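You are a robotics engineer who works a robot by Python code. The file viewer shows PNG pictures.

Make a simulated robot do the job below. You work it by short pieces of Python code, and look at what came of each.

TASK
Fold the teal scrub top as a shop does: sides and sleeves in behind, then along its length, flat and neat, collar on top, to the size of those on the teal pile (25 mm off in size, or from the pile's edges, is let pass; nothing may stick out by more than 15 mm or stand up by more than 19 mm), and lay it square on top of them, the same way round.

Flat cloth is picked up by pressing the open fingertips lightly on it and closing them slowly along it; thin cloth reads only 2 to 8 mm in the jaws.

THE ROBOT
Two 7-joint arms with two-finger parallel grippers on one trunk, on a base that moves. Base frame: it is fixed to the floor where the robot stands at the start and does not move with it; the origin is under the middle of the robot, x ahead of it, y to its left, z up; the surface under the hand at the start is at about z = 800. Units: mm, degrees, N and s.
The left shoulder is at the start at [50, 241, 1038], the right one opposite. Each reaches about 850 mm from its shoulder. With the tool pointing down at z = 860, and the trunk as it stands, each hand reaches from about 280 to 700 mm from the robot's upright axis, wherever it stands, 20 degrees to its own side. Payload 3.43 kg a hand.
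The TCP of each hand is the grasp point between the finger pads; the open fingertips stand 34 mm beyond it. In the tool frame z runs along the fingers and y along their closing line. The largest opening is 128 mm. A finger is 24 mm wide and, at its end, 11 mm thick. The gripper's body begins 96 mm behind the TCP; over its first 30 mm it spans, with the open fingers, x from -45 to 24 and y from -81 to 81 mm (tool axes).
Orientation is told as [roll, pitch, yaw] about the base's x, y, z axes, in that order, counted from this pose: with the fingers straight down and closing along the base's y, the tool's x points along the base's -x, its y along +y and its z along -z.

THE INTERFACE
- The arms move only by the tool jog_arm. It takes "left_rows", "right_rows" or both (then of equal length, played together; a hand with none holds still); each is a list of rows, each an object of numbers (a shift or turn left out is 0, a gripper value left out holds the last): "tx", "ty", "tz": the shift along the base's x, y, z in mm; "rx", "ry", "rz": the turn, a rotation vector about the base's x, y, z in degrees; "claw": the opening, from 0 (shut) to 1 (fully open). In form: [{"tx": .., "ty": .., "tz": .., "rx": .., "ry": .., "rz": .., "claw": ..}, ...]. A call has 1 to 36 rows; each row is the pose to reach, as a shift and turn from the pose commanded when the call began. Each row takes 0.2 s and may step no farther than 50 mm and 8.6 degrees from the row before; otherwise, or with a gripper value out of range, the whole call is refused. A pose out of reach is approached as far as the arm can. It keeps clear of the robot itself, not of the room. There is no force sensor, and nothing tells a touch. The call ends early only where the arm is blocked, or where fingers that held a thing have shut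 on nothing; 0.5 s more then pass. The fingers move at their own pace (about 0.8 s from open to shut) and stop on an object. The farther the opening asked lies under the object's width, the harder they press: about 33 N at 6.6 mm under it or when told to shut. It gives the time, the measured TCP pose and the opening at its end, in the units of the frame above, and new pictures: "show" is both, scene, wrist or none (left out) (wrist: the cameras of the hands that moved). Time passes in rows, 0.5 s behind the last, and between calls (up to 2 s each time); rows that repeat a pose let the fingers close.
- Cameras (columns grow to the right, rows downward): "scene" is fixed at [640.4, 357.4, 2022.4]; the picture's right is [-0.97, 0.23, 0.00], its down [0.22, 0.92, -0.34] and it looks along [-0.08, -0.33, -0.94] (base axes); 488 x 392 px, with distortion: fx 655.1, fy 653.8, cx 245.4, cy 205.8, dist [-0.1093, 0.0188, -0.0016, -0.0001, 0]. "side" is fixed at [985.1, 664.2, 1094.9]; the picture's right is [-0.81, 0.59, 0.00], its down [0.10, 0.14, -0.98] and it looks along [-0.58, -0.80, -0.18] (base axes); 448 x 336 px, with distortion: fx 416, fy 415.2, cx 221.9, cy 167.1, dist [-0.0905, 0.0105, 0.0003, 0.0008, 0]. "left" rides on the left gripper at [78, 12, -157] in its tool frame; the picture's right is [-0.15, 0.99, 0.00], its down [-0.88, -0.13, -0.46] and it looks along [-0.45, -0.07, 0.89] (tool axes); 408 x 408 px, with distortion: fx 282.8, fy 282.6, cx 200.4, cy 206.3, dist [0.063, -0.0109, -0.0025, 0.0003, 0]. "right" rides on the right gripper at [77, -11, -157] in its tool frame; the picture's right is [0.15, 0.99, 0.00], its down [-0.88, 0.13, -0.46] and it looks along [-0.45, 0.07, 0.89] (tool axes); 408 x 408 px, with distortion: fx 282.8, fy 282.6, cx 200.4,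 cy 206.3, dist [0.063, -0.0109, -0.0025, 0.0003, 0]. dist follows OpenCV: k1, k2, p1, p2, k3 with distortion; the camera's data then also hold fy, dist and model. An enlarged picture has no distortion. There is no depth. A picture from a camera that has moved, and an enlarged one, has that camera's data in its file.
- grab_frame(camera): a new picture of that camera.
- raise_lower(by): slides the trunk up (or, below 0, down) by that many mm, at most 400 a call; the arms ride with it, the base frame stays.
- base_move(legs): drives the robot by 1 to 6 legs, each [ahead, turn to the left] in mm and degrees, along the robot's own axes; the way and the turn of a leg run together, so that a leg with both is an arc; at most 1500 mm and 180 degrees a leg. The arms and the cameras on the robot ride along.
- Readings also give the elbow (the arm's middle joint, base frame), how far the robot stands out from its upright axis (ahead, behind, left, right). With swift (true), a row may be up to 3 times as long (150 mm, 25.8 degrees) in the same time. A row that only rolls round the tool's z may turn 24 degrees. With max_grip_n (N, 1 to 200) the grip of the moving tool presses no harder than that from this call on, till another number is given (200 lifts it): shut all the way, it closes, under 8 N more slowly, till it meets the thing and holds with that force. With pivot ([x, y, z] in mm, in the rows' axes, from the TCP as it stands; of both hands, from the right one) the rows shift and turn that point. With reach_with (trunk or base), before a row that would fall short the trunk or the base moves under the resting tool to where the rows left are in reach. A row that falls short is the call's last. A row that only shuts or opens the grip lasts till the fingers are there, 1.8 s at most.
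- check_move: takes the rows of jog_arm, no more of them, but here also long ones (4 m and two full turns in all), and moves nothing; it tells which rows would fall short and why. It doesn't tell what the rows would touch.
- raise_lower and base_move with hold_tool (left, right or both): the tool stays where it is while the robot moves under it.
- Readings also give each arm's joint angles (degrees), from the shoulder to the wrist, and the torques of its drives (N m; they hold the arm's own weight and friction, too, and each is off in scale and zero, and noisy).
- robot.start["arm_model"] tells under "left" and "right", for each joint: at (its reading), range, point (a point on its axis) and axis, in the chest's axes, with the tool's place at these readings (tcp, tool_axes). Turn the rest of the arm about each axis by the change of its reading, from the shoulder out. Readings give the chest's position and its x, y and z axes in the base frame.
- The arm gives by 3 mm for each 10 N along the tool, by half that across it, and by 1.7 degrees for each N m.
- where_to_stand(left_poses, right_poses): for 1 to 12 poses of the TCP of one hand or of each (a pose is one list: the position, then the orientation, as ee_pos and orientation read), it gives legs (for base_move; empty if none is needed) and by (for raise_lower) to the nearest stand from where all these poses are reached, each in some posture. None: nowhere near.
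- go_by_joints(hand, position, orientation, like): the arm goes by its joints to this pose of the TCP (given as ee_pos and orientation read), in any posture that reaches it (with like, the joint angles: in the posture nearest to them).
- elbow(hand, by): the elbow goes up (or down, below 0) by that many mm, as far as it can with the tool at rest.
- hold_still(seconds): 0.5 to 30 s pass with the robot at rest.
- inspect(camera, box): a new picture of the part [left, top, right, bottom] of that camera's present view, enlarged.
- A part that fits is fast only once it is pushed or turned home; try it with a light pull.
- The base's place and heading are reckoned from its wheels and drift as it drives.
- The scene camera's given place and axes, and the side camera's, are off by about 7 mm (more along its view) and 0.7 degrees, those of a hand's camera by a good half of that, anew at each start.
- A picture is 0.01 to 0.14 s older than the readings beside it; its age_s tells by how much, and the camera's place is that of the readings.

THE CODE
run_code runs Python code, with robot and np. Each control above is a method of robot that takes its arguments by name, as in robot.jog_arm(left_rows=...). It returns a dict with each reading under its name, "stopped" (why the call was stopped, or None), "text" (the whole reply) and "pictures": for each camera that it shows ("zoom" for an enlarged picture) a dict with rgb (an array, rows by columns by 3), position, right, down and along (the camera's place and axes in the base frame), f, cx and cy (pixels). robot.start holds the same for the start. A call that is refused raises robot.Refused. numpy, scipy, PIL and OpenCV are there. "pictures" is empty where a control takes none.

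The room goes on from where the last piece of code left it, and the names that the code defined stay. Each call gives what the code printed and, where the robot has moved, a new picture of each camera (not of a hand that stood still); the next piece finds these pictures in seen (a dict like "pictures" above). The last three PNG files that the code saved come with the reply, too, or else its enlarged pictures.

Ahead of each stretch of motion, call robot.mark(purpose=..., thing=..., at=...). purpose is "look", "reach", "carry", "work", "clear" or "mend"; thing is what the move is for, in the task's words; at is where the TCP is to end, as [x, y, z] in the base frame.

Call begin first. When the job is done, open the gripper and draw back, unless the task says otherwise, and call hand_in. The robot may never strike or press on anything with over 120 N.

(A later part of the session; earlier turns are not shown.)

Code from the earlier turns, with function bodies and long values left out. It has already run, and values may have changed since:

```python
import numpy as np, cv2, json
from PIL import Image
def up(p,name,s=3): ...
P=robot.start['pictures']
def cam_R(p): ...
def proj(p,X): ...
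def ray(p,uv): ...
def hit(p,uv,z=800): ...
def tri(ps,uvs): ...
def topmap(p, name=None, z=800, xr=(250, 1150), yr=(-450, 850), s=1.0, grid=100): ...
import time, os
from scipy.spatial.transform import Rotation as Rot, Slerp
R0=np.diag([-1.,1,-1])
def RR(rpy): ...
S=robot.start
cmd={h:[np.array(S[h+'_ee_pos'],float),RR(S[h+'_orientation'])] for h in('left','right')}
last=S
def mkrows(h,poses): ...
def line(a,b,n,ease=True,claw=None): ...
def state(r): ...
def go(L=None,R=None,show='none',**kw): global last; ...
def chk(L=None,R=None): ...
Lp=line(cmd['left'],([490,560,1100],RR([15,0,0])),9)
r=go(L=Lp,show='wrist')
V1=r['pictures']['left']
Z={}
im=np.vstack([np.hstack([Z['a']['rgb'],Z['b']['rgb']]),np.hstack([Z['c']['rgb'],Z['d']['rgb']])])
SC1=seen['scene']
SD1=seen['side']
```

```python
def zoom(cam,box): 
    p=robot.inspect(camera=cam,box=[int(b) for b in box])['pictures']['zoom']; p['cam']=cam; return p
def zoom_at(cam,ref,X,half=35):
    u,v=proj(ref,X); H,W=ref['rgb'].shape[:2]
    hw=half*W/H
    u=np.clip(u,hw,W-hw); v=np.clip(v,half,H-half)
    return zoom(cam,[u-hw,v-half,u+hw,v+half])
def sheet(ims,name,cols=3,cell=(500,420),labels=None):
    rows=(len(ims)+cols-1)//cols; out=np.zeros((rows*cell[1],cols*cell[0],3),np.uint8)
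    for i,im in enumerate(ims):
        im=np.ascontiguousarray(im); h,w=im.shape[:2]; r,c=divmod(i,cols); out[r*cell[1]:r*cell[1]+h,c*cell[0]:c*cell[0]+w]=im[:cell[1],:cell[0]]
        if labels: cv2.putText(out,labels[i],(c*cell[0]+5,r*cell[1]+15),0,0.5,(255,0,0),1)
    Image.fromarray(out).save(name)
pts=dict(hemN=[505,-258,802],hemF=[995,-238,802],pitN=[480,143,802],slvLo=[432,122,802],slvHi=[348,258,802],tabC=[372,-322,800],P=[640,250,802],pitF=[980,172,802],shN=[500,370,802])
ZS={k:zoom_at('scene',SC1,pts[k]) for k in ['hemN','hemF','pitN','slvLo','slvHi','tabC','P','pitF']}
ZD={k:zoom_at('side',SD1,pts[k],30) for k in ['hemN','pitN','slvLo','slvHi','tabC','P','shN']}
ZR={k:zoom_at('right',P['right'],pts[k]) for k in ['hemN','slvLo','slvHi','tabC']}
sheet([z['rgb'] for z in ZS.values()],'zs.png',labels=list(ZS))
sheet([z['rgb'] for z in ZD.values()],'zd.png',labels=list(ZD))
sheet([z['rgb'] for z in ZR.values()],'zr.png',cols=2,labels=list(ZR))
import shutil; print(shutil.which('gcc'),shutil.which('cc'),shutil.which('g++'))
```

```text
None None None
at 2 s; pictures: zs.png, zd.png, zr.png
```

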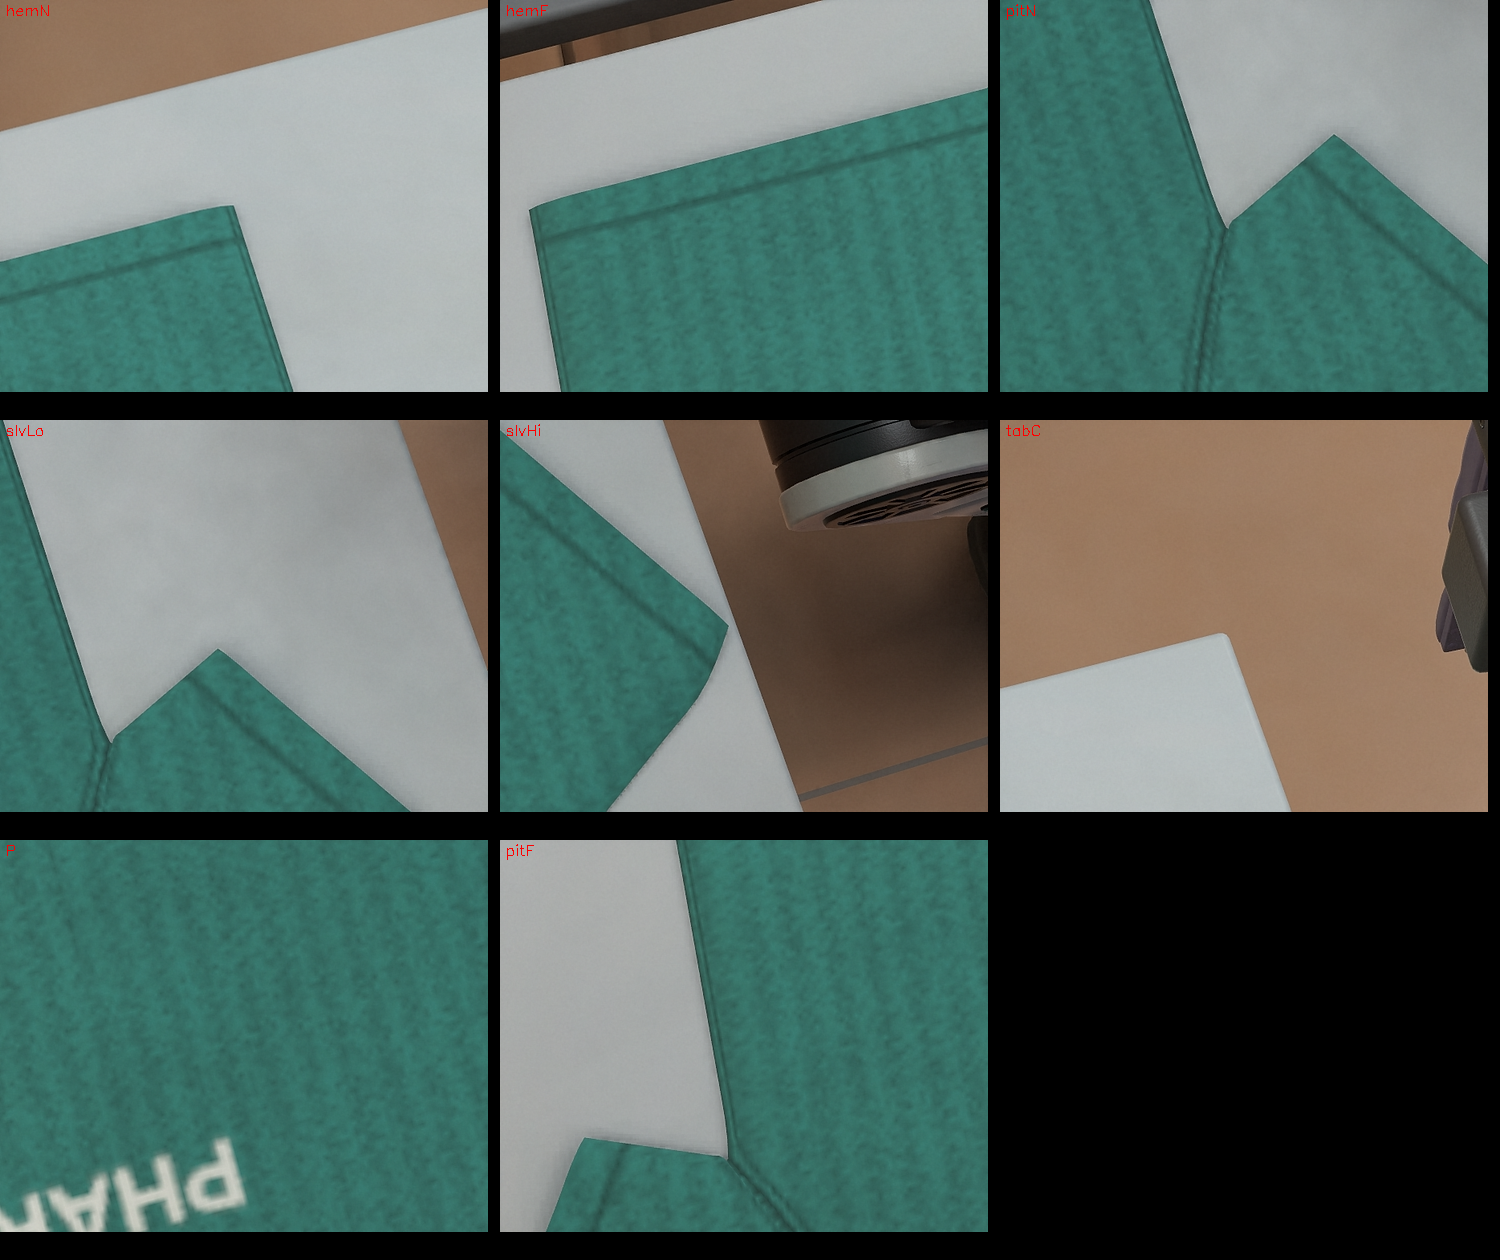

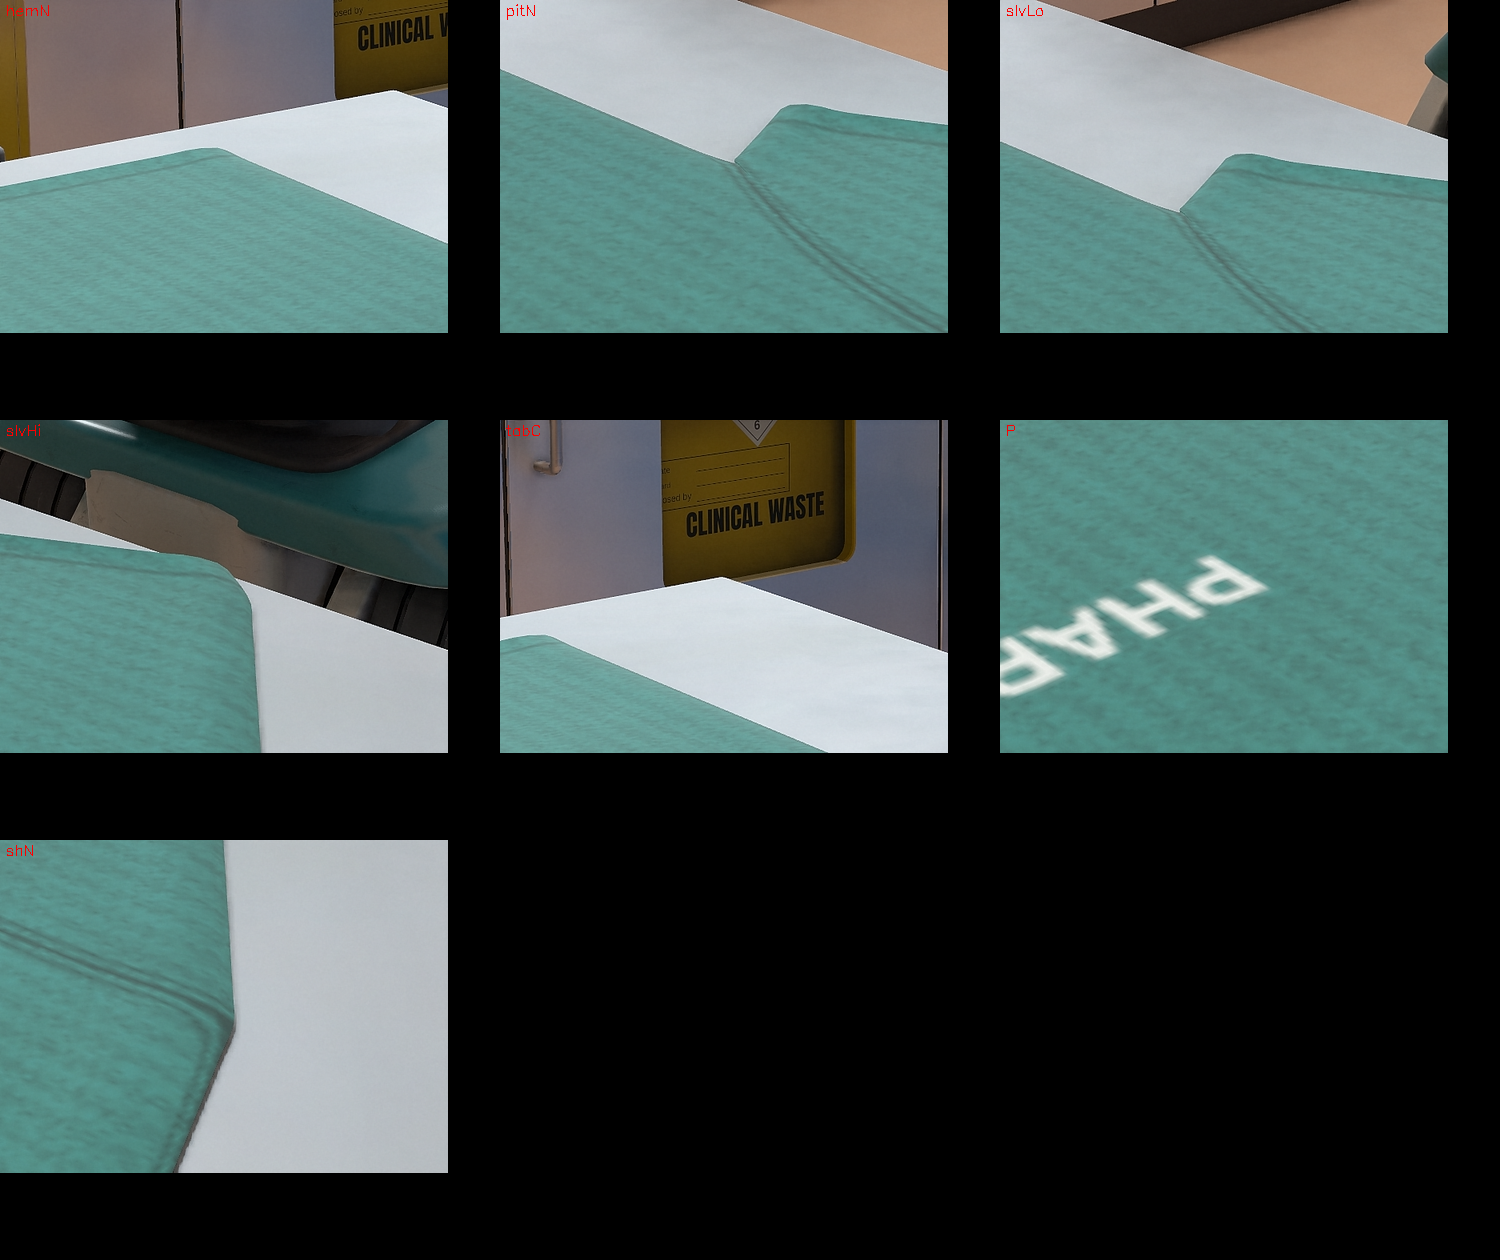

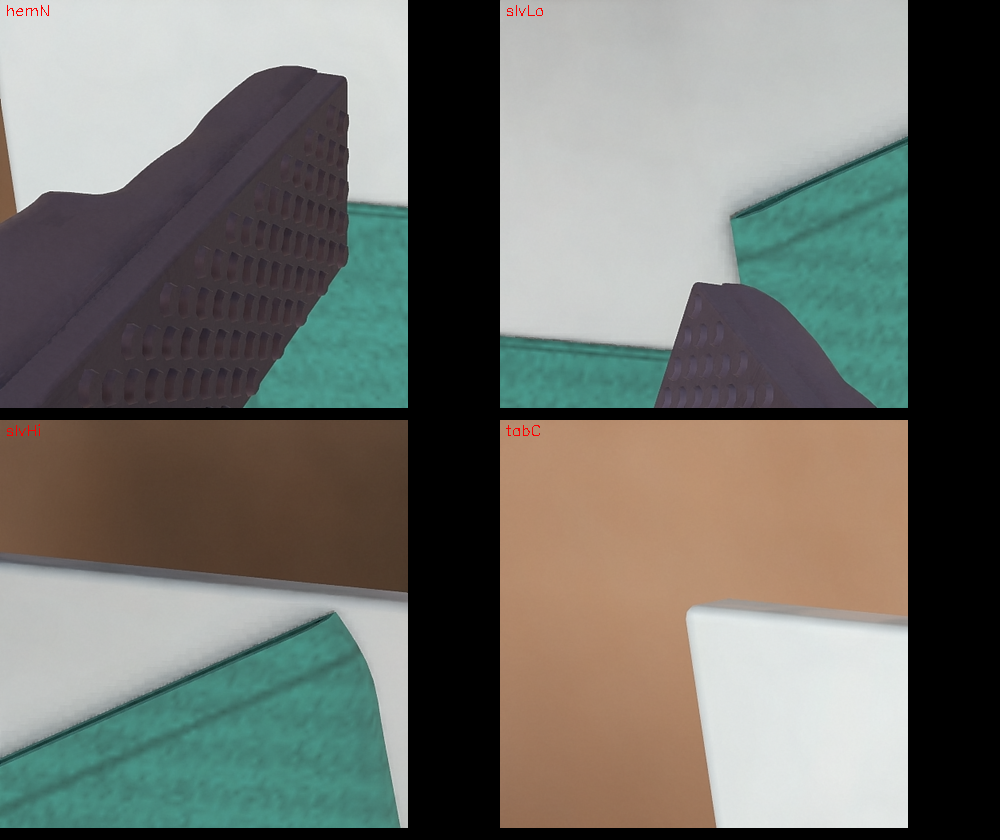

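```python
from scipy.optimize import least_squares
def u3(x,y,s=3): return ((x+.5)/s-.5,(y+.5)/s-.5)
PL=dict(P['left']);PL['cam']='left'; V1['cam']='left'
for k in Z: Z[k]['cam']='left'
OBS=[(ZS['hemN'],'hemN',(233,206)),(ZS['hemF'],'hemF',(29,210)),(ZS['pitN'],'pitN',(228,229)),(ZS['slvLo'],'slvLo',(218,229)),(ZS['slvHi'],'slvHi',(228,206)),(ZS['tabC'],'tabC',(226,212)),
(ZS['P'],'Pb',(230,298)),(ZS['P'],'Pt',(246,364)),(ZS['pitF'],'pitF',(228,320)),(ZS['pitF'],'slvLoF',(85,297)),
(ZD['hemN'],'hemN',(232,154)),(ZD['pitN'],'pitN',(235,163)),(ZD['tabC'],'tabC',(222,157)),(ZD['P'],'Pb',(215,135)),(ZD['P'],'Pt',(269,168)),(ZD['shN'],'shN',(235,182)),
(ZR['slvLo'],'slvLo',(231,216)),(ZR['slvHi'],'slvHi',(335,192)),(ZR['tabC'],'tabC',(186,192)),
(PL,'pitN',u3(394,343)),(PL,'slvLo',u3(316,243)),(PL,'shN',u3(897,327)),(PL,'Pb',u3(638,614)),(PL,'Pt',u3(679,609)),(PL,'colF',u3(1014,793)),
(Z['c'],'colF',u3(343,1492-816,2)),(V1,'shN',u3(66,494)),(Z['c'],'colN',u3(171,1100-816,2))]
HZ=dict(tabC=0,Pb=5,Pt=5)   # height above the table; other cloth points 2
CAMS=['scene','side','left','right']
CORR={c:np.zeros(6) for c in CAMS}
def fix(p,cam=None,c=None):
    cam=cam or p['cam']; c=CORR[cam] if c is None else c
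    q=dict(p); R=cam_R(p); q['position']=np.asarray(p['position'],float)+c[:3]@R
    R2=Rot.from_rotvec(c[3:],degrees=True).as_matrix()@R
    q['right'],q['down'],q['along']=R2; q['cam']=cam; return q
def BA(OBS,HZ,zprior=(800,5),extra=None,verbose=True):
    names=sorted({o[1] for o in OBS}); X0=[]
    for n in names:
        o=[o for o in OBS if o[1]==n][0]; X0.append(hit(o[0],o[2],802))
    x0=np.r_[np.zeros(24),800,np.ravel(X0)]
    def res(x):
        C={c:x[6*i:6*i+6] for i,c in enumerate(CAMS)}; zt=x[24]; X=dict(zip(names,x[25:].reshape(-1,3))); out=[]
        for p,n,uv in OBS:
            d=np.linalg.norm(X[n]-p['position'])
            out+=list((proj(fix(p,c=C[p['cam']]),X[n])-uv)*d/p['f']/0.8)
        for c in CAMS:
            s=1 if c in('scene','side') else 0.55
            out+=list(C[c][:3]/(np.array([4,4,7])*s))+list(C[c][3:]/(0.45*s))
        for n in names:
            h=HZ.get(n,2)
            if h is not None: out.append((X[n][2]-zt-h)/1.2)
        out.append((zt-zprior[0])/zprior[1])
        if extra: out+=extra(C,zt,X)
        return np.array(out)
    s=least_squares(res,x0); x=s.x; cov=np.linalg.inv(s.jac.T@s.jac); sd=np.sqrt(np.diag(cov))
    C={c:x[6*i:6*i+6] for i,c in enumerate(CAMS)}; X=dict(zip(names,x[25:].reshape(-1,3)))
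    if verbose:
        print('cost',s.cost,'table z',x[24].round(1),sd[24].round(1))
        for c in CAMS: print(c,C[c].round(2))
        for i,n in enumerate(names): print(n,X[n].round(1),sd[25+3*i:28+3*i].round(1))
        print(np.round(s.fun[:2*len(OBS)].reshape(-1,2),1).tolist())
    return C,x[24],X
CORR,ZT,XP=BA(OBS,HZ)
```

```text
cost 12.426134252856142 table z 804.3 2.6
scene [ 0.82 -1.76 -3.37 -0.39 -0.38  0.1 ]
side [ 1.83 -3.82  5.22  0.22  0.08  0.07]
left [ 2.14 -0.45  7.37  0.16 -0.12 -0.44]
right [-1.66 -0.1   0.37 -0.02  0.22 -0.04]
Pb [633.7 239.5 808.6] [2.1 2.  2.6]
Pt [633.7 261.5 808.9] [2.1 2.  2.6]
colF [790.1 448.1 805.9] [2.5 2.2 2.8]
colN [634.5 441.1 806.3] [2.4 2.2 2.8]
hemF [ 991.2 -241.   806.3] [3.4 3.4 2.8]
hemN [ 498.2 -264.8  806.4] [2.4 3.  2.8]
pitF [972.8 170.3 806.3] [3.2 2.4 2.8]
pitN [477.2 146.  806.7] [2.1 2.1 2.7]
shN [506.4 376.1 807.4] [2.1 2.1 2.6]
slvHi [342.9 252.9 806.2] [2.2 2.3 2.7]
slvLo [432.5 123.2 806.5] [2.1 2.1 2.7]
slvLoF [1019.1  151.5  806.3] [3.3 2.5 2.8]
tabC [ 368.6 -327.5  804.8] [2.5 3.2 2.9]
[[1.0, 0.3], [-0.0, -0.0], [-0.2, -0.3], [0.7, -0.1], [0.0, -0.1], [-0.9, -0.3], [-0.2, 0.0], [-0.5, 0.4], [-0.0, 0.0], [-0.0, 0.0], [-1.1, -0.1], [-0.3, 0.1], [0.9, 0.4], [0.3, -0.4], [0.5, -0.3], [-0.1, 0.2], [-0.3, -0.0], [0.1, 0.1], [-0.0, -0.1], [0.5, -0.4], [0.2, 0.4], [-0.3, 0.7], [0.0, 0.2], [-0.4, -0.1], [0.3, -0.2], [-0.2, 0.4], [0.2, -0.9], [0.0, -0.0]]
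at 2 s; pictures: none, as the robot has not moved
```

```python
def toolR(r,h): return RR(r[h+'_orientation']).as_matrix()@R0
def tool2base(r,h,v): return np.array(r[h+'_ee_pos'])+toolR(r,h)@np.asarray(v,float)
ZF={};ims=[];lab=[]
for h,ref in(('left',V1),('right',P['right'])):
    for sy in(-1,1):
        z=zoom_at(h,ref,tool2base(last,h,[0,sy*64.1,34]),34); ZF[h,sy]=z
        im=z['rgb'].copy(); im=np.clip(im.astype(float)*1.6,0,255).astype(np.uint8)
        im=cv2.resize(im,None,fx=2,fy=2,interpolation=cv2.INTER_CUBIC)
        for sx in(-1,1):
            X=tool2base(last,h,[sx*12,sy*64.1,34])
            for q,col in((z,(255,0,0)),(fix(z),(0,255,0))):
                u,v=proj(q,X); cv2.circle(im,(int(round(2*u+.5)),int(round(2*v+.5))),3,col,-1)
        ims.append(im);lab.append(h+str(sy))
sheet(ims,'zf.png',cols=2,cell=(816,816),labels=lab)
RF=last
```

```text
at 2 s; pictures: zf.png
```

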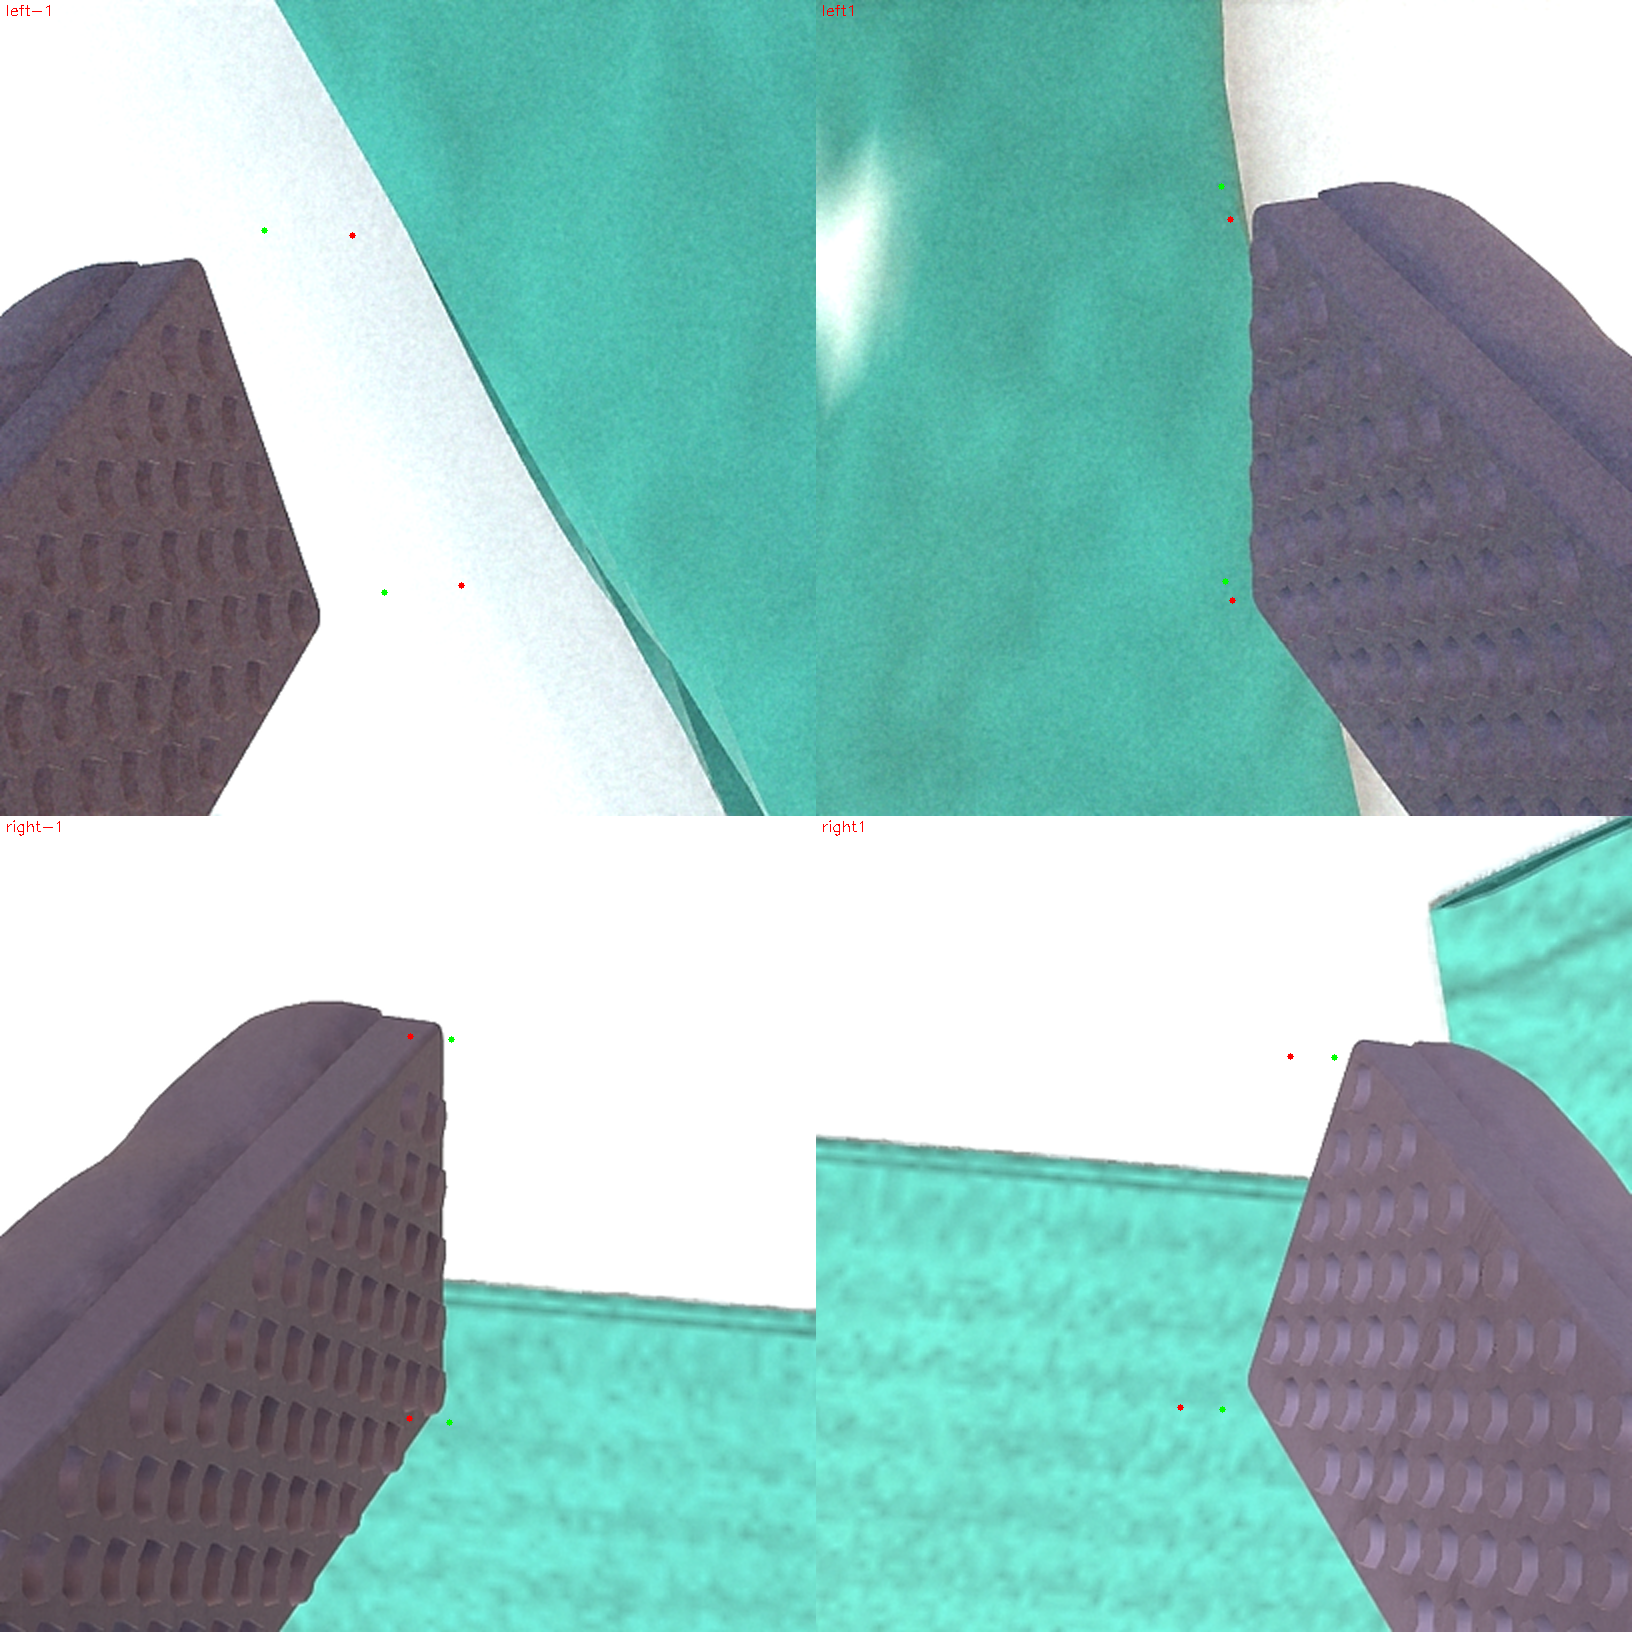

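```python
FO=[('left',-1,1,(199,258)),('left',-1,-1,(322,620)),('left',1,1,(437,205)),('left',1,-1,(437,597)),('right',-1,1,(442,207)),('right',-1,-1,(443,596)),('right',1,1,(539,224)),('right',1,-1,(431,569))]
def extraF(C,zt,X):
    out=[]
    for h,sy,sx,uv in FO:
        z=ZF[h,sy]; Xp=tool2base(RF,h,[sx*12,sy*64.3,34])
        out+=list((proj(fix(z,c=C[h]),Xp)-u3(*uv,2))*215/z['f']/0.4)
    return out
CORR,ZT,XP=BA(OBS,HZ,extra=extraF,zprior=(800,8))
print(np.round(extraF(CORR,0,0),1))
# pile outline for several heights of its top
pil=dict(tipR=(Z['a'],u3(277,312,2)),shR=(Z['a'],u3(90,588,2)),tipL=(Z['b'],u3(991-816,122,2)),shL=(Z['b'],u3(1297-816,192,2)),botR=(Z['c'],u3(610,1428-816,2)),botL=(Z['d'],u3(1427-816,1262-816,2)))
for zz in (830,840,850,860):
    Q={k:hit(fix(p),uv,zz) for k,(p,uv) in pil.items()}
    print(zz,{k:v[:2].round(0).tolist() for k,v in Q.items()})
    print('  tips',np.linalg.norm(Q['tipR']-Q['tipL']).round(1),'w',np.linalg.norm(Q['shR']-Q['shL']).round(1),np.linalg.norm(Q['botR']-Q['botL']).round(1),'len',np.linalg.norm((Q['tipR']+Q['tipL']-Q['botR']-Q['botL'])/2).round(1))
print('shirt tips',np.linalg.norm(XP['colF']-XP['colN']))
ims=[topmap(fix(PL),z=zz,xr=(400,750),yr=(420,580),s=2,grid=50) for zz in (805,)]+[topmap(fix(V1),z=zz,xr=(400,750),yr=(420,580),s=2,grid=50) for zz in (845,)]+[topmap(fix(PL),z=zz,xr=(400,750),yr=(420,580),s=2,grid=50) for zz in (845,)]
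Image.fromarray(np.hstack(ims)).save('a.png')
```

```text
cost 26.379949659922033 table z 797.4 1.2
scene [ 0.77  0.2  -6.1  -0.39 -0.26 -0.02]
side [ 0.68  1.25  0.48  0.31  0.1  -0.2 ]
left [ 2.81 -3.09 14.13  0.4  -0.21 -0.46]
right [-1.8   1.21  2.67 -0.18  0.32 -0.18]
Pb [637.1 240.6 801.5] [1.  1.  1.4]
Pt [637.  262.7 801.8] [1.  1.  1.3]
colF [794.2 450.1 798.7] [1.4 1.3 1.4]
colN [637.7 443.5 799.4] [1.4 1.2 1.7]
hemF [ 997.3 -244.3  799.4] [2.1 2.3 1.7]
hemN [ 500.3 -267.1  799.5] [1.4 1.8 1.6]
pitF [979.2 170.4 799.4] [1.9 1.6 1.7]
pitN [479.8 146.8 799.5] [0.8 0.9 1.4]
shN [509.2 378.  799.6] [0.8 1.  1.2]
slvHi [345.1 255.1 800.1] [1.  1.1 1.5]
slvLo [435.1 124.3 800. ] [0.8 0.8 1.4]
slvLoF [1025.8  151.3  799.4] [2.1 1.7 1.7]
tabC [ 369.6 -330.6  797.5] [1.2 1.7 1.6]
[[1.0, 0.3], [-0.0, -0.0], [-0.4, -0.1], [0.4, 0.4], [-0.1, 0.4], [-1.0, -0.8], [0.2, -0.3], [-0.1, 0.1], [0.0, -0.0], [0.0, -0.0], [-1.0, -0.1], [-0.2, -0.1], [0.9, 0.2], [0.3, -0.2], [0.5, -0.2], [-0.3, 0.3], [-0.5, -0.4], [-0.3, -0.3], [0.4, -0.1], [0.3, -0.5], [0.1, 0.4], [0.6, 0.7], [0.2, 0.6], [-0.2, 0.3], [0.4, -0.1], [-0.4, 0.3], [-0.5, -0.8], [-0.0, 0.0]]
[ 0.4 -0.8  1.1  0.7 -0.9 -1.4 -0.6  1.1  0.1 -0.3 -0.2 -0.5  0.4 -0.3
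 -0.3  1.7]
830 {'tipR': [419.0, 537.0], 'shR': [467.0, 481.0], 'tipL': [391.0, 678.0], 'shL': [416.0, 752.0], 'botR': [774.0, 540.0], 'botL': [730.0, 805.0]}
  tips 143.5 w 274.8 269.2 len 353.2
840 {'tipR': [419.0, 537.0], 'shR': [465.0, 483.0], 'tipL': [392.0, 675.0], 'shL': [416.0, 746.0], 'botR': [766.0, 540.0], 'botL': [723.0, 799.0]}
  tips 140.0 w 268.2 262.6 len 344.7
850 {'tipR': [419.0, 537.0], 'shR': [464.0, 484.0], 'tipL': [393.0, 671.0], 'shL': [416.0, 741.0], 'botR': [757.0, 540.0], 'botL': [715.0, 792.0]}
  tips 136.5 w 261.5 256.1 len 336.1
860 {'tipR': [418.0, 537.0], 'shR': [463.0, 486.0], 'tipL': [393.0, 668.0], 'shL': [416.0, 736.0], 'botR': [748.0, 540.0], 'botL': [707.0, 786.0]}
  tips 133.0 w 254.9 249.6 len 327.5
shirt tips 156.69784581666764
at 2 s; pictures: a.png
```

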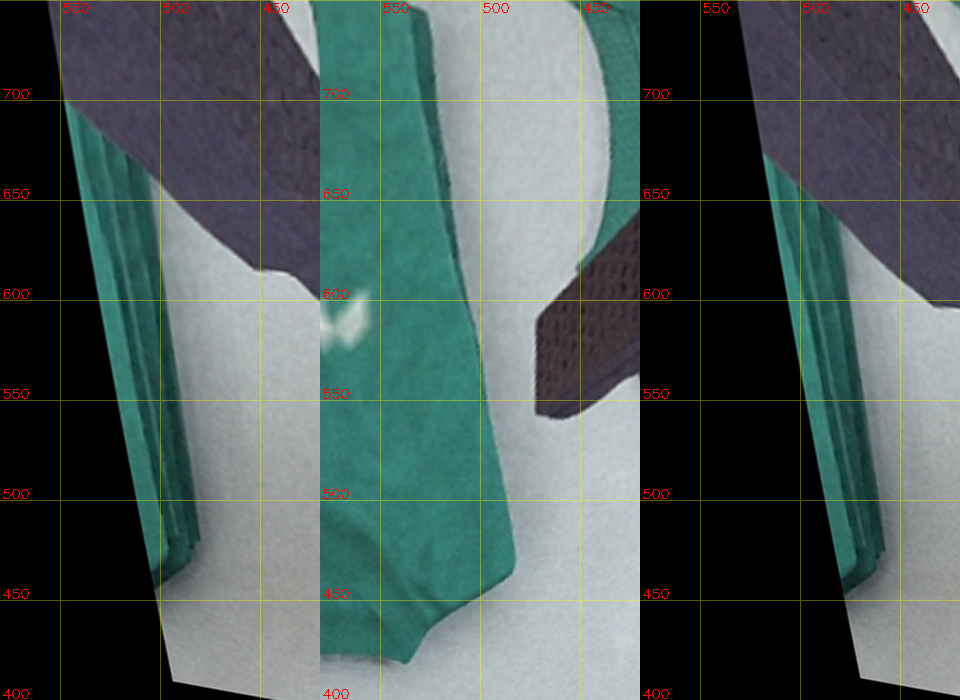

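```python
import inspect as _i
def BA(OBS,HZ,zprior=(800,5),extra=None,verbose=True):
    names=sorted({o[1] for o in OBS}); X0=[]
    for n in names:
        o=[o for o in OBS if o[1]==n][0]; X0.append(hit(o[0],o[2],802))
    x0=np.r_[np.zeros(24),800,np.ravel(X0)]
    def res(x):
        C={c:x[6*i:6*i+6] for i,c in enumerate(CAMS)}; zt=x[24]; X=dict(zip(names,x[25:].reshape(-1,3))); out=[]
        for p,n,uv in OBS:
            d=np.linalg.norm(X[n]-p['position'])
            out+=list((proj(fix(p,c=C[p['cam']]),X[n])-uv)*d/p['f']/0.8)
        for c in CAMS:
            s=1 if c in('scene','side') else 0.55
            out+=list(C[c][:3]/(np.array([4,4,16])*s))+list(C[c][3:]/(0.45*s))
        for n in names:
            h=HZ.get(n,2)
            if h is not None: out.append((X[n][2]-zt-h)/1.2)
        out.append((zt-zprior[0])/zprior[1])
        if extra: out+=extra(C,zt,X)
        return np.array(out)
    s=least_squares(res,x0); x=s.x; cov=np.linalg.inv(s.jac.T@s.jac); sd=np.sqrt(np.diag(cov))
    C={c:x[6*i:6*i+6] for i,c in enumerate(CAMS)}; X=dict(zip(names,x[25:].reshape(-1,3)))
    if verbose:
        print('cost',s.cost,'table z',x[24].round(1),sd[24].round(1))
        for c in CAMS: print(c,C[c].round(2))
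        for i,n in enumerate(names): print(n,X[n].round(1),sd[25+3*i:28+3*i].round(1))
        print('max res',np.abs(s.fun[:2*len(OBS)]).max().round(1))
    return C,x[24],X
OBS+=[(Z['a'],'pshR',u3(90,588,2)),(PL,'pshR',u3(1194,200))]; HZ['pshR']=None
CORR,ZT,XP=BA(OBS,HZ,extra=extraF,zprior=(800,8))
hemC=(XP['hemN']+XP['hemF'])[:2]/2; colC=(XP['colN']+XP['colF'])[:2]/2; pitC=(XP['pitN']+XP['pitF'])[:2]/2
ev=(colC-hemC)/np.linalg.norm(colC-hemC); eu=np.array([ev[1],-ev[0]])
print('axis',np.degrees(np.arctan2(ev[1],ev[0])),'len',np.linalg.norm(colC-hemC))
for k,v in XP.items(): print(k,np.round([(v[:2]-hemC)@eu,(v[:2]-hemC)@ev],1))
a=topmap(fix(PL),z=ZT+3,xr=(300,900),yr=(50,520),s=2,grid=50); b=topmap(fix(V1),z=ZT+3,xr=(300,900),yr=(250,520),s=2,grid=50)
Image.fromarray(np.hstack([a,b])).save('a.png')
```

```text
cost 48.71401385428868 table z 796.7 1.2
scene [ 0.85  0.58 -8.88 -0.35 -0.23  0.06]
side [ 1.82  2.15 -2.24  0.3   0.17 -0.17]
left [ 1.15 -2.86 14.27  0.33 -0.68 -0.24]
right [-2.1   0.98  2.66 -0.11  0.24 -0.17]
Pb [637.6 242.4 800.7] [1.  0.9 1.4]
Pt [637.5 264.6 801. ] [1.  1.  1.4]
colF [794.5 453.9 798.5] [1.4 1.3 1.4]
colN [639.  445.8 798.7] [1.4 1.2 1.7]
hemF [ 999.5 -243.3  798.7] [2.2 2.3 1.7]
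hemN [ 501.3 -266.8  798.7] [1.4 1.8 1.6]
pitF [980.8 172.3 798.7] [2.  1.6 1.7]
pitN [480.3 148.  798.8] [0.8 0.9 1.4]
pshR [470.7 482.2 829.6] [0.8 0.9 1.4]
shN [509.7 379.9 799. ] [0.8 1.  1.2]
slvHi [345.1 256.3 799.3] [1.  1.1 1.5]
slvLo [435.6 125.2 799.3] [0.8 0.8 1.5]
slvLoF [1027.6  153.3  798.7] [2.2 1.7 1.7]
tabC [ 370.4 -330.6  796.7] [1.2 1.7 1.6]
max res 4.7
axis 92.73254205669974 len 705.6811612254738
Pb [-88.9 502.2]
Pt [-88.  524.4]
colF [ 77.9 706. ]
colN [-77.9 705.4]
hemF [ 2.494e+02 -2.000e-01]
hemN [-2.494e+02  2.000e-01]
pitF [250.5 415.9]
pitN [-250.6  415.5]
pshR [-244.3  749.7]
shN [-210.1  645.7]
slvHi [-380.4  530.1]
slvLo [-296.3  394.8]
slvLoF [296.4 394.7]
tabC [-383.2  -57.3]
at 2 s; pictures: a.png
```

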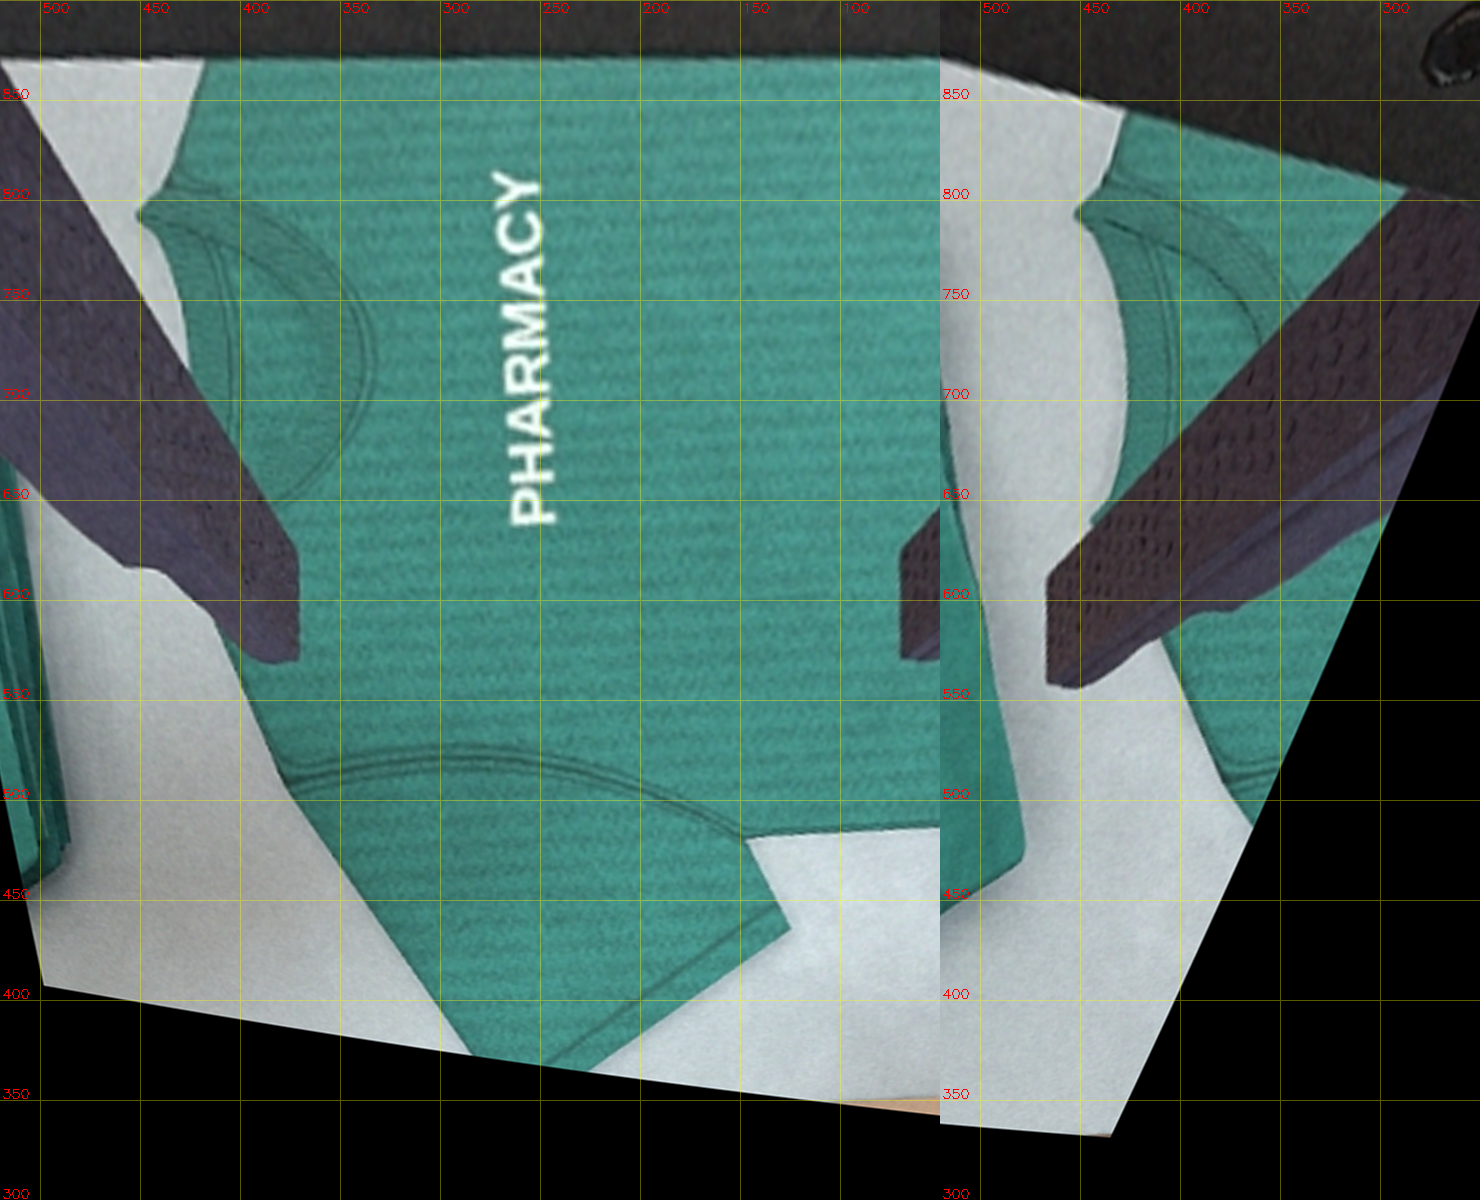

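```python
OBS=[o for o in OBS if o[1]!='pshR']
CORR,ZT,XP=BA(OBS,HZ,extra=extraF,zprior=(800,8))
hemC=(XP['hemN']+XP['hemF'])[:2]/2; colC=(XP['colN']+XP['colF'])[:2]/2
ev=(colC-hemC)/np.linalg.norm(colC-hemC); eu=np.array([ev[1],-ev[0]]); print(hemC,ev)
a=zoom('left',[258,0,408,150]); b=zoom('left',[288,180,408,300]); c=zoom('left',[0,0,100,100]); d=zoom('side',[280,60,448,336]); e=zoom('scene',[320,0,488,392]); f=zoom('right',[150,0,408,150])
sheet([q['rgb'] for q in(a,b,c,d,e,f)],'a.png')
for q in (a,b,c,d,e,f): print(q['rgb'].shape)
```

```text
cost 20.299952597465918 table z 797.0 1.2
scene [ 0.87 -0.04 -7.08 -0.38 -0.25 -0.02]
side [ 0.6   1.54  0.11  0.31  0.1  -0.2 ]
left [ 2.77 -3.09 14.34  0.39 -0.23 -0.46]
right [-1.73  1.26  2.69 -0.19  0.34 -0.18]
Pb [637.3 240.6 801.2] [1.  1.  1.4]
Pt [637.2 262.8 801.5] [1.  1.  1.4]
colF [794.4 450.2 798.4] [1.4 1.4 1.4]
colN [637.8 443.6 799. ] [1.4 1.2 1.7]
hemF [ 997.9 -244.8  799. ] [2.2 2.4 1.7]
hemN [ 500.4 -267.5  799.1] [1.4 1.8 1.6]
pitF [979.8 170.4 799. ] [2.  1.6 1.7]
pitN [479.9 146.8 799.2] [0.8 0.9 1.4]
shN [509.3 378.1 799.2] [0.8 1.  1.2]
slvHi [345.  255.2 799.7] [1.  1.1 1.5]
slvLo [435.1 124.3 799.6] [0.8 0.8 1.5]
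slvLoF [1026.5  151.3  799. ] [2.2 1.7 1.7]
tabC [ 369.6 -331.   797.1] [1.2 1.7 1.6]
max res 1.1
[ 749.14751422 -256.1673444 ] [-0.04695487  0.99889701]
(408, 408, 3)
(408, 408, 3)
(408, 408, 3)
(333, 448, 3)
(392, 488, 3)
(408, 408, 3)
at 2 s; pictures: a.png
```

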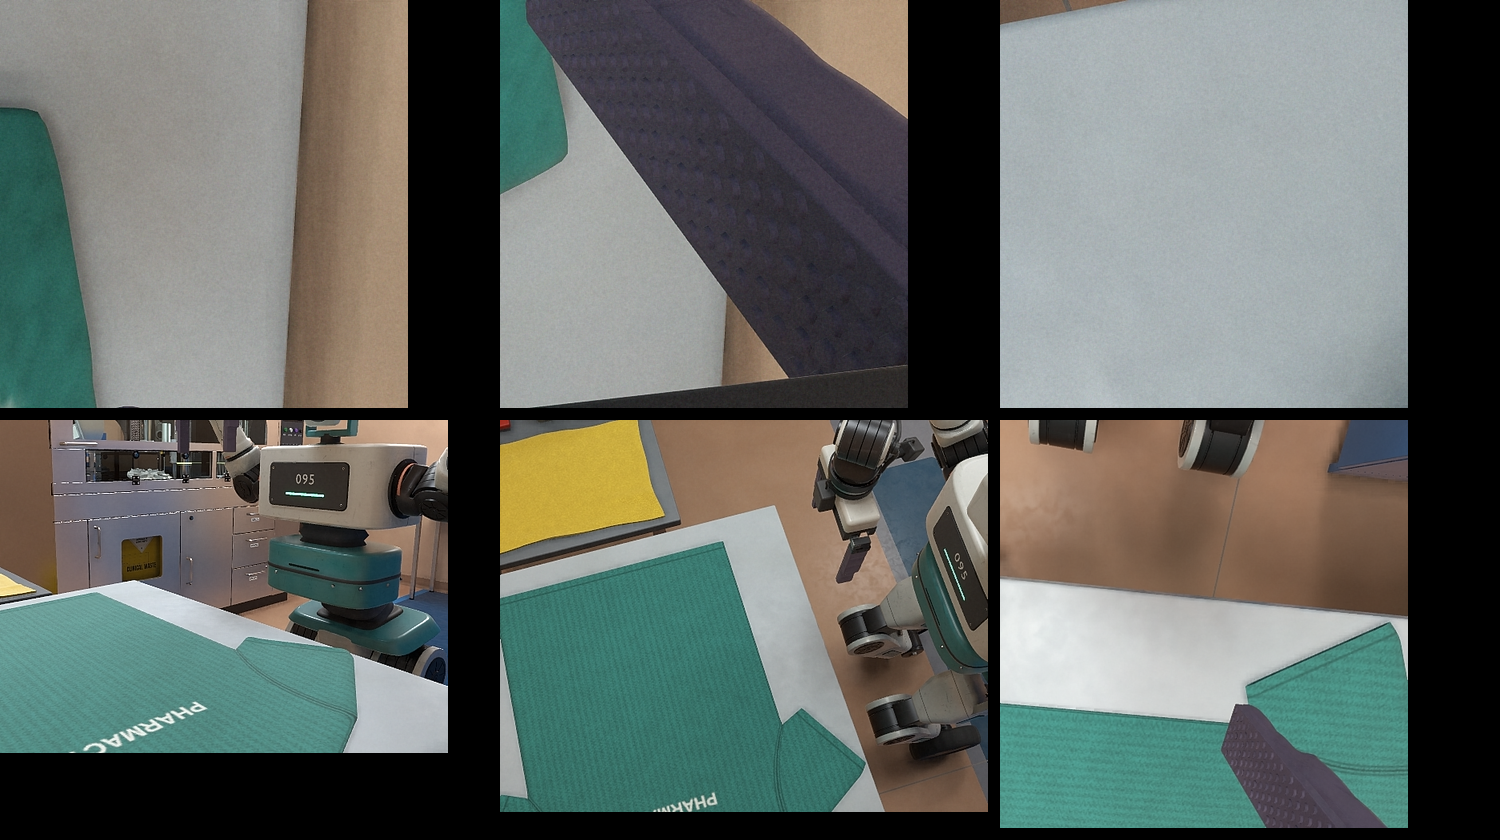

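```python
g=zoom('right',[338,0,408,70]); up(g,'a.png',2)
fr=fix(f)
for nm,uv in dict(c1=(329,51),c2=(408,45),c3=(343,0),c4=(408,60)).items():
    print(nm,[hit(fr,uv,z).round(0).tolist() for z in (0,200,400,600)])
# robot parts, scene x right camera
print('knee',tri([fr,fix(SC1,'scene')],[(1215-1000,474-420),(386,305)]))
print('table left edge',[hit(fix(V1),u3(*uv),ZT).round(0) for uv in((1121,2),(1077,520),(1057,870))])
```

```text
c1 [[112.0, 498.0, 0.0], [140.0, 408.0, 200.0], [167.0, 318.0, 400.0], [195.0, 229.0, 600.0]]
c2 [[74.0, 682.0, 0.0], [107.0, 564.0, 200.0], [141.0, 446.0, 400.0], [174.0, 327.0, 600.0]]
c3 [[11.0, 491.0, 0.0], [54.0, 403.0, 200.0], [97.0, 314.0, 400.0], [140.0, 225.0, 600.0]]
c4 [[103.0, 696.0, 0.0], [132.0, 576.0, 200.0], [161.0, 456.0, 400.0], [190.0, 335.0, 600.0]]
knee (array([204.5632596 , 127.63240935, 399.49137752]), [array([-2.7,  4. ]), array([2.7, 0.3])])
table left edge [array([389., 930., 797.]), array([666., 942., 797.]), array([981., 957., 797.])]
at 2 s; pictures: a.png
```

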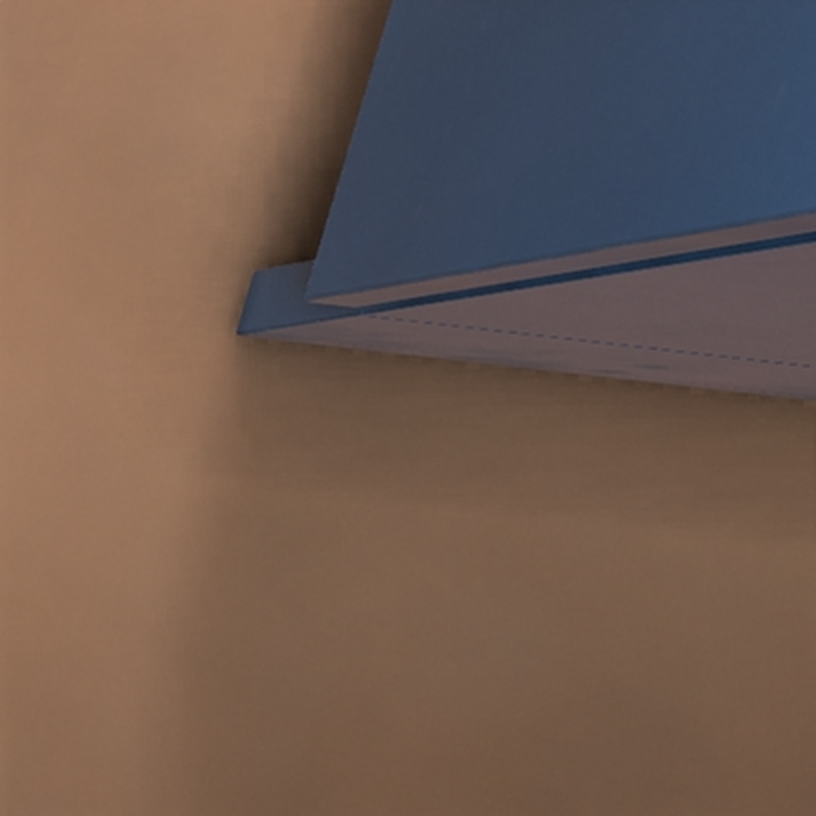

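```python
print(last['left_elbow'],last['stands out'])
def rpy(r): return r.as_euler('xyz',degrees=True)
def pose(p,r): return [float(v) for v in np.r_[p,rpy(r)]]
def Rz(a): return Rot.from_euler('z',a,degrees=True)
def Ry(a): return Rot.from_euler('y',a,degrees=True)
def Rx(a): return Rot.from_euler('x',a,degrees=True)
for tilt in (0,15,30,45):
    rl=Rz(10)*Ry(-tilt)*Rz(-90); rr=Rz(10)*Ry(-tilt)*Rz(90)
    tl=np.array([735,778,845])-34*rl.apply([0,0,-1]); tr=np.array([770,567,845])-34*rr.apply([0,0,-1])
    try:
        print(tilt,'both',robot.where_to_stand(left_poses=[pose(tl,rl)],right_poses=[pose(tr,rr)])['text'])
        print(tilt,'left',robot.where_to_stand(left_poses=[pose(tl,rl)])['text'])
    except Exception as e: print(e)
```

```text
[223.0, 437.0, 1206.0] [540.0, 280.0, 640.0, 380.0]
0 both legs: None
by: None
0 left legs: None
by: None
15 both legs: None
by: None
15 left legs: [[0.0, 45.0], [212.1, 0.0], [0.0, -60.0]]
by: 0.0
30 both legs: None
by: None
30 left legs: [[0.0, 45.0], [212.1, 0.0], [0.0, -60.0]]
by: 0.0
45 both legs: None
by: None
45 left legs: [[0.0, 45.0], [212.1, 0.0], [0.0, -45.0]]
by: 0.0
at 2 s; pictures: scene, side
```

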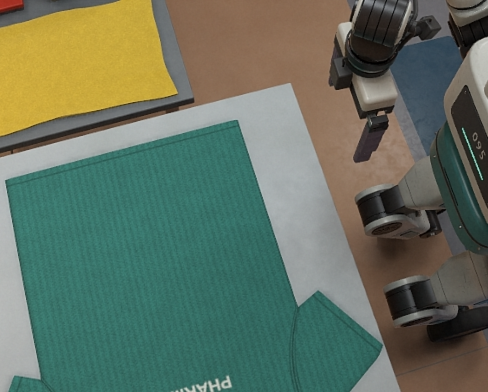

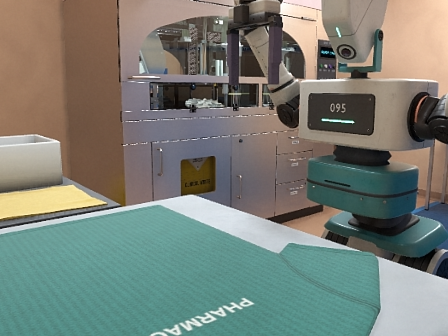

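```python
def wts(L=None,R=None):
    a={}
    if L: a['left_poses']=[pose(*q) for q in L]
    if R: a['right_poses']=[pose(*q) for q in R]
    r=robot.where_to_stand(**a); legs=r.get('legs')
    if legs is None: return None
    x,y,h=last['robot x, y, heading']
    for d,t in legs:
        x+=d*np.cos(np.radians(h+t/2)); y+=d*np.sin(np.radians(h+t/2)); h+=t
    return (round(x),round(y),round(h),r['by'])
def tcp(tip,r): return np.asarray(tip,float)-34*r.apply([0,0,-1])
for tilt in (0,15,30,45,60,75):
  for az in (10,45):
    rl=Rz(az)*Ry(-tilt)*Rz(-90); rr=Rz(az)*Ry(-tilt)*Rz(90)
    L=[(tcp([735,778,845],rl),rl)];R=[(tcp([770,567,845],rr),rr)]
    L2=[(tcp([430,730,845],rl),rl)];R2=[(tcp([470,505,845],rr),rr)]
    print(tilt,az,'far: R',wts(R=R),'both',wts(L,R),'| collar end: both',wts(L2,R2))
```

```text
0 10 far: R (148, 154, 90, 0.0) both None | collar end: both (148, 154, 30, 100.0)
0 45 far: R (148, 154, 90, 0.0) both None | collar end: both (148, 154, 30, 100.0)
15 10 far: R (148, 154, 90, 0.0) both None | collar end: both (73, 153, 30, 100.0)
15 45 far: R (148, 154, 90, 0.0) both None | collar end: both (148, 154, 30, 100.0)
30 10 far: R (73, 153, 90, 0.0) both None | collar end: both (73, 153, 30, 0.0)
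30 45 far: R (148, 79, 90, 0.0) both None | collar end: both (73, 153, 30, 0.0)
45 10 far: R (73, 79, 90, 0.0) both None | collar end: both (-2, 153, 30, 0.0)
45 45 far: R (73, 153, 60, 0.0) both None | collar end: both (73, 153, 15, 0.0)
60 10 far: R (73, 79, 90, 0.0) both None | collar end: both (73, 153, 60, 0.0)
60 45 far: R (73, 153, 60, 0.0) both (148, 154, 30, 100.0) | collar end: both (-2, 153, 15, 0.0)
75 10 far: R (73, 153, 60, -100.0) both None | collar end: both (73, 153, 60, 0.0)
75 45 far: R (73, 79, 60, 0.0) both (148, 154, 15, -100.0) | collar end: both (-2, 153, 15, 0.0)
at 2 s; pictures: scene, side
```

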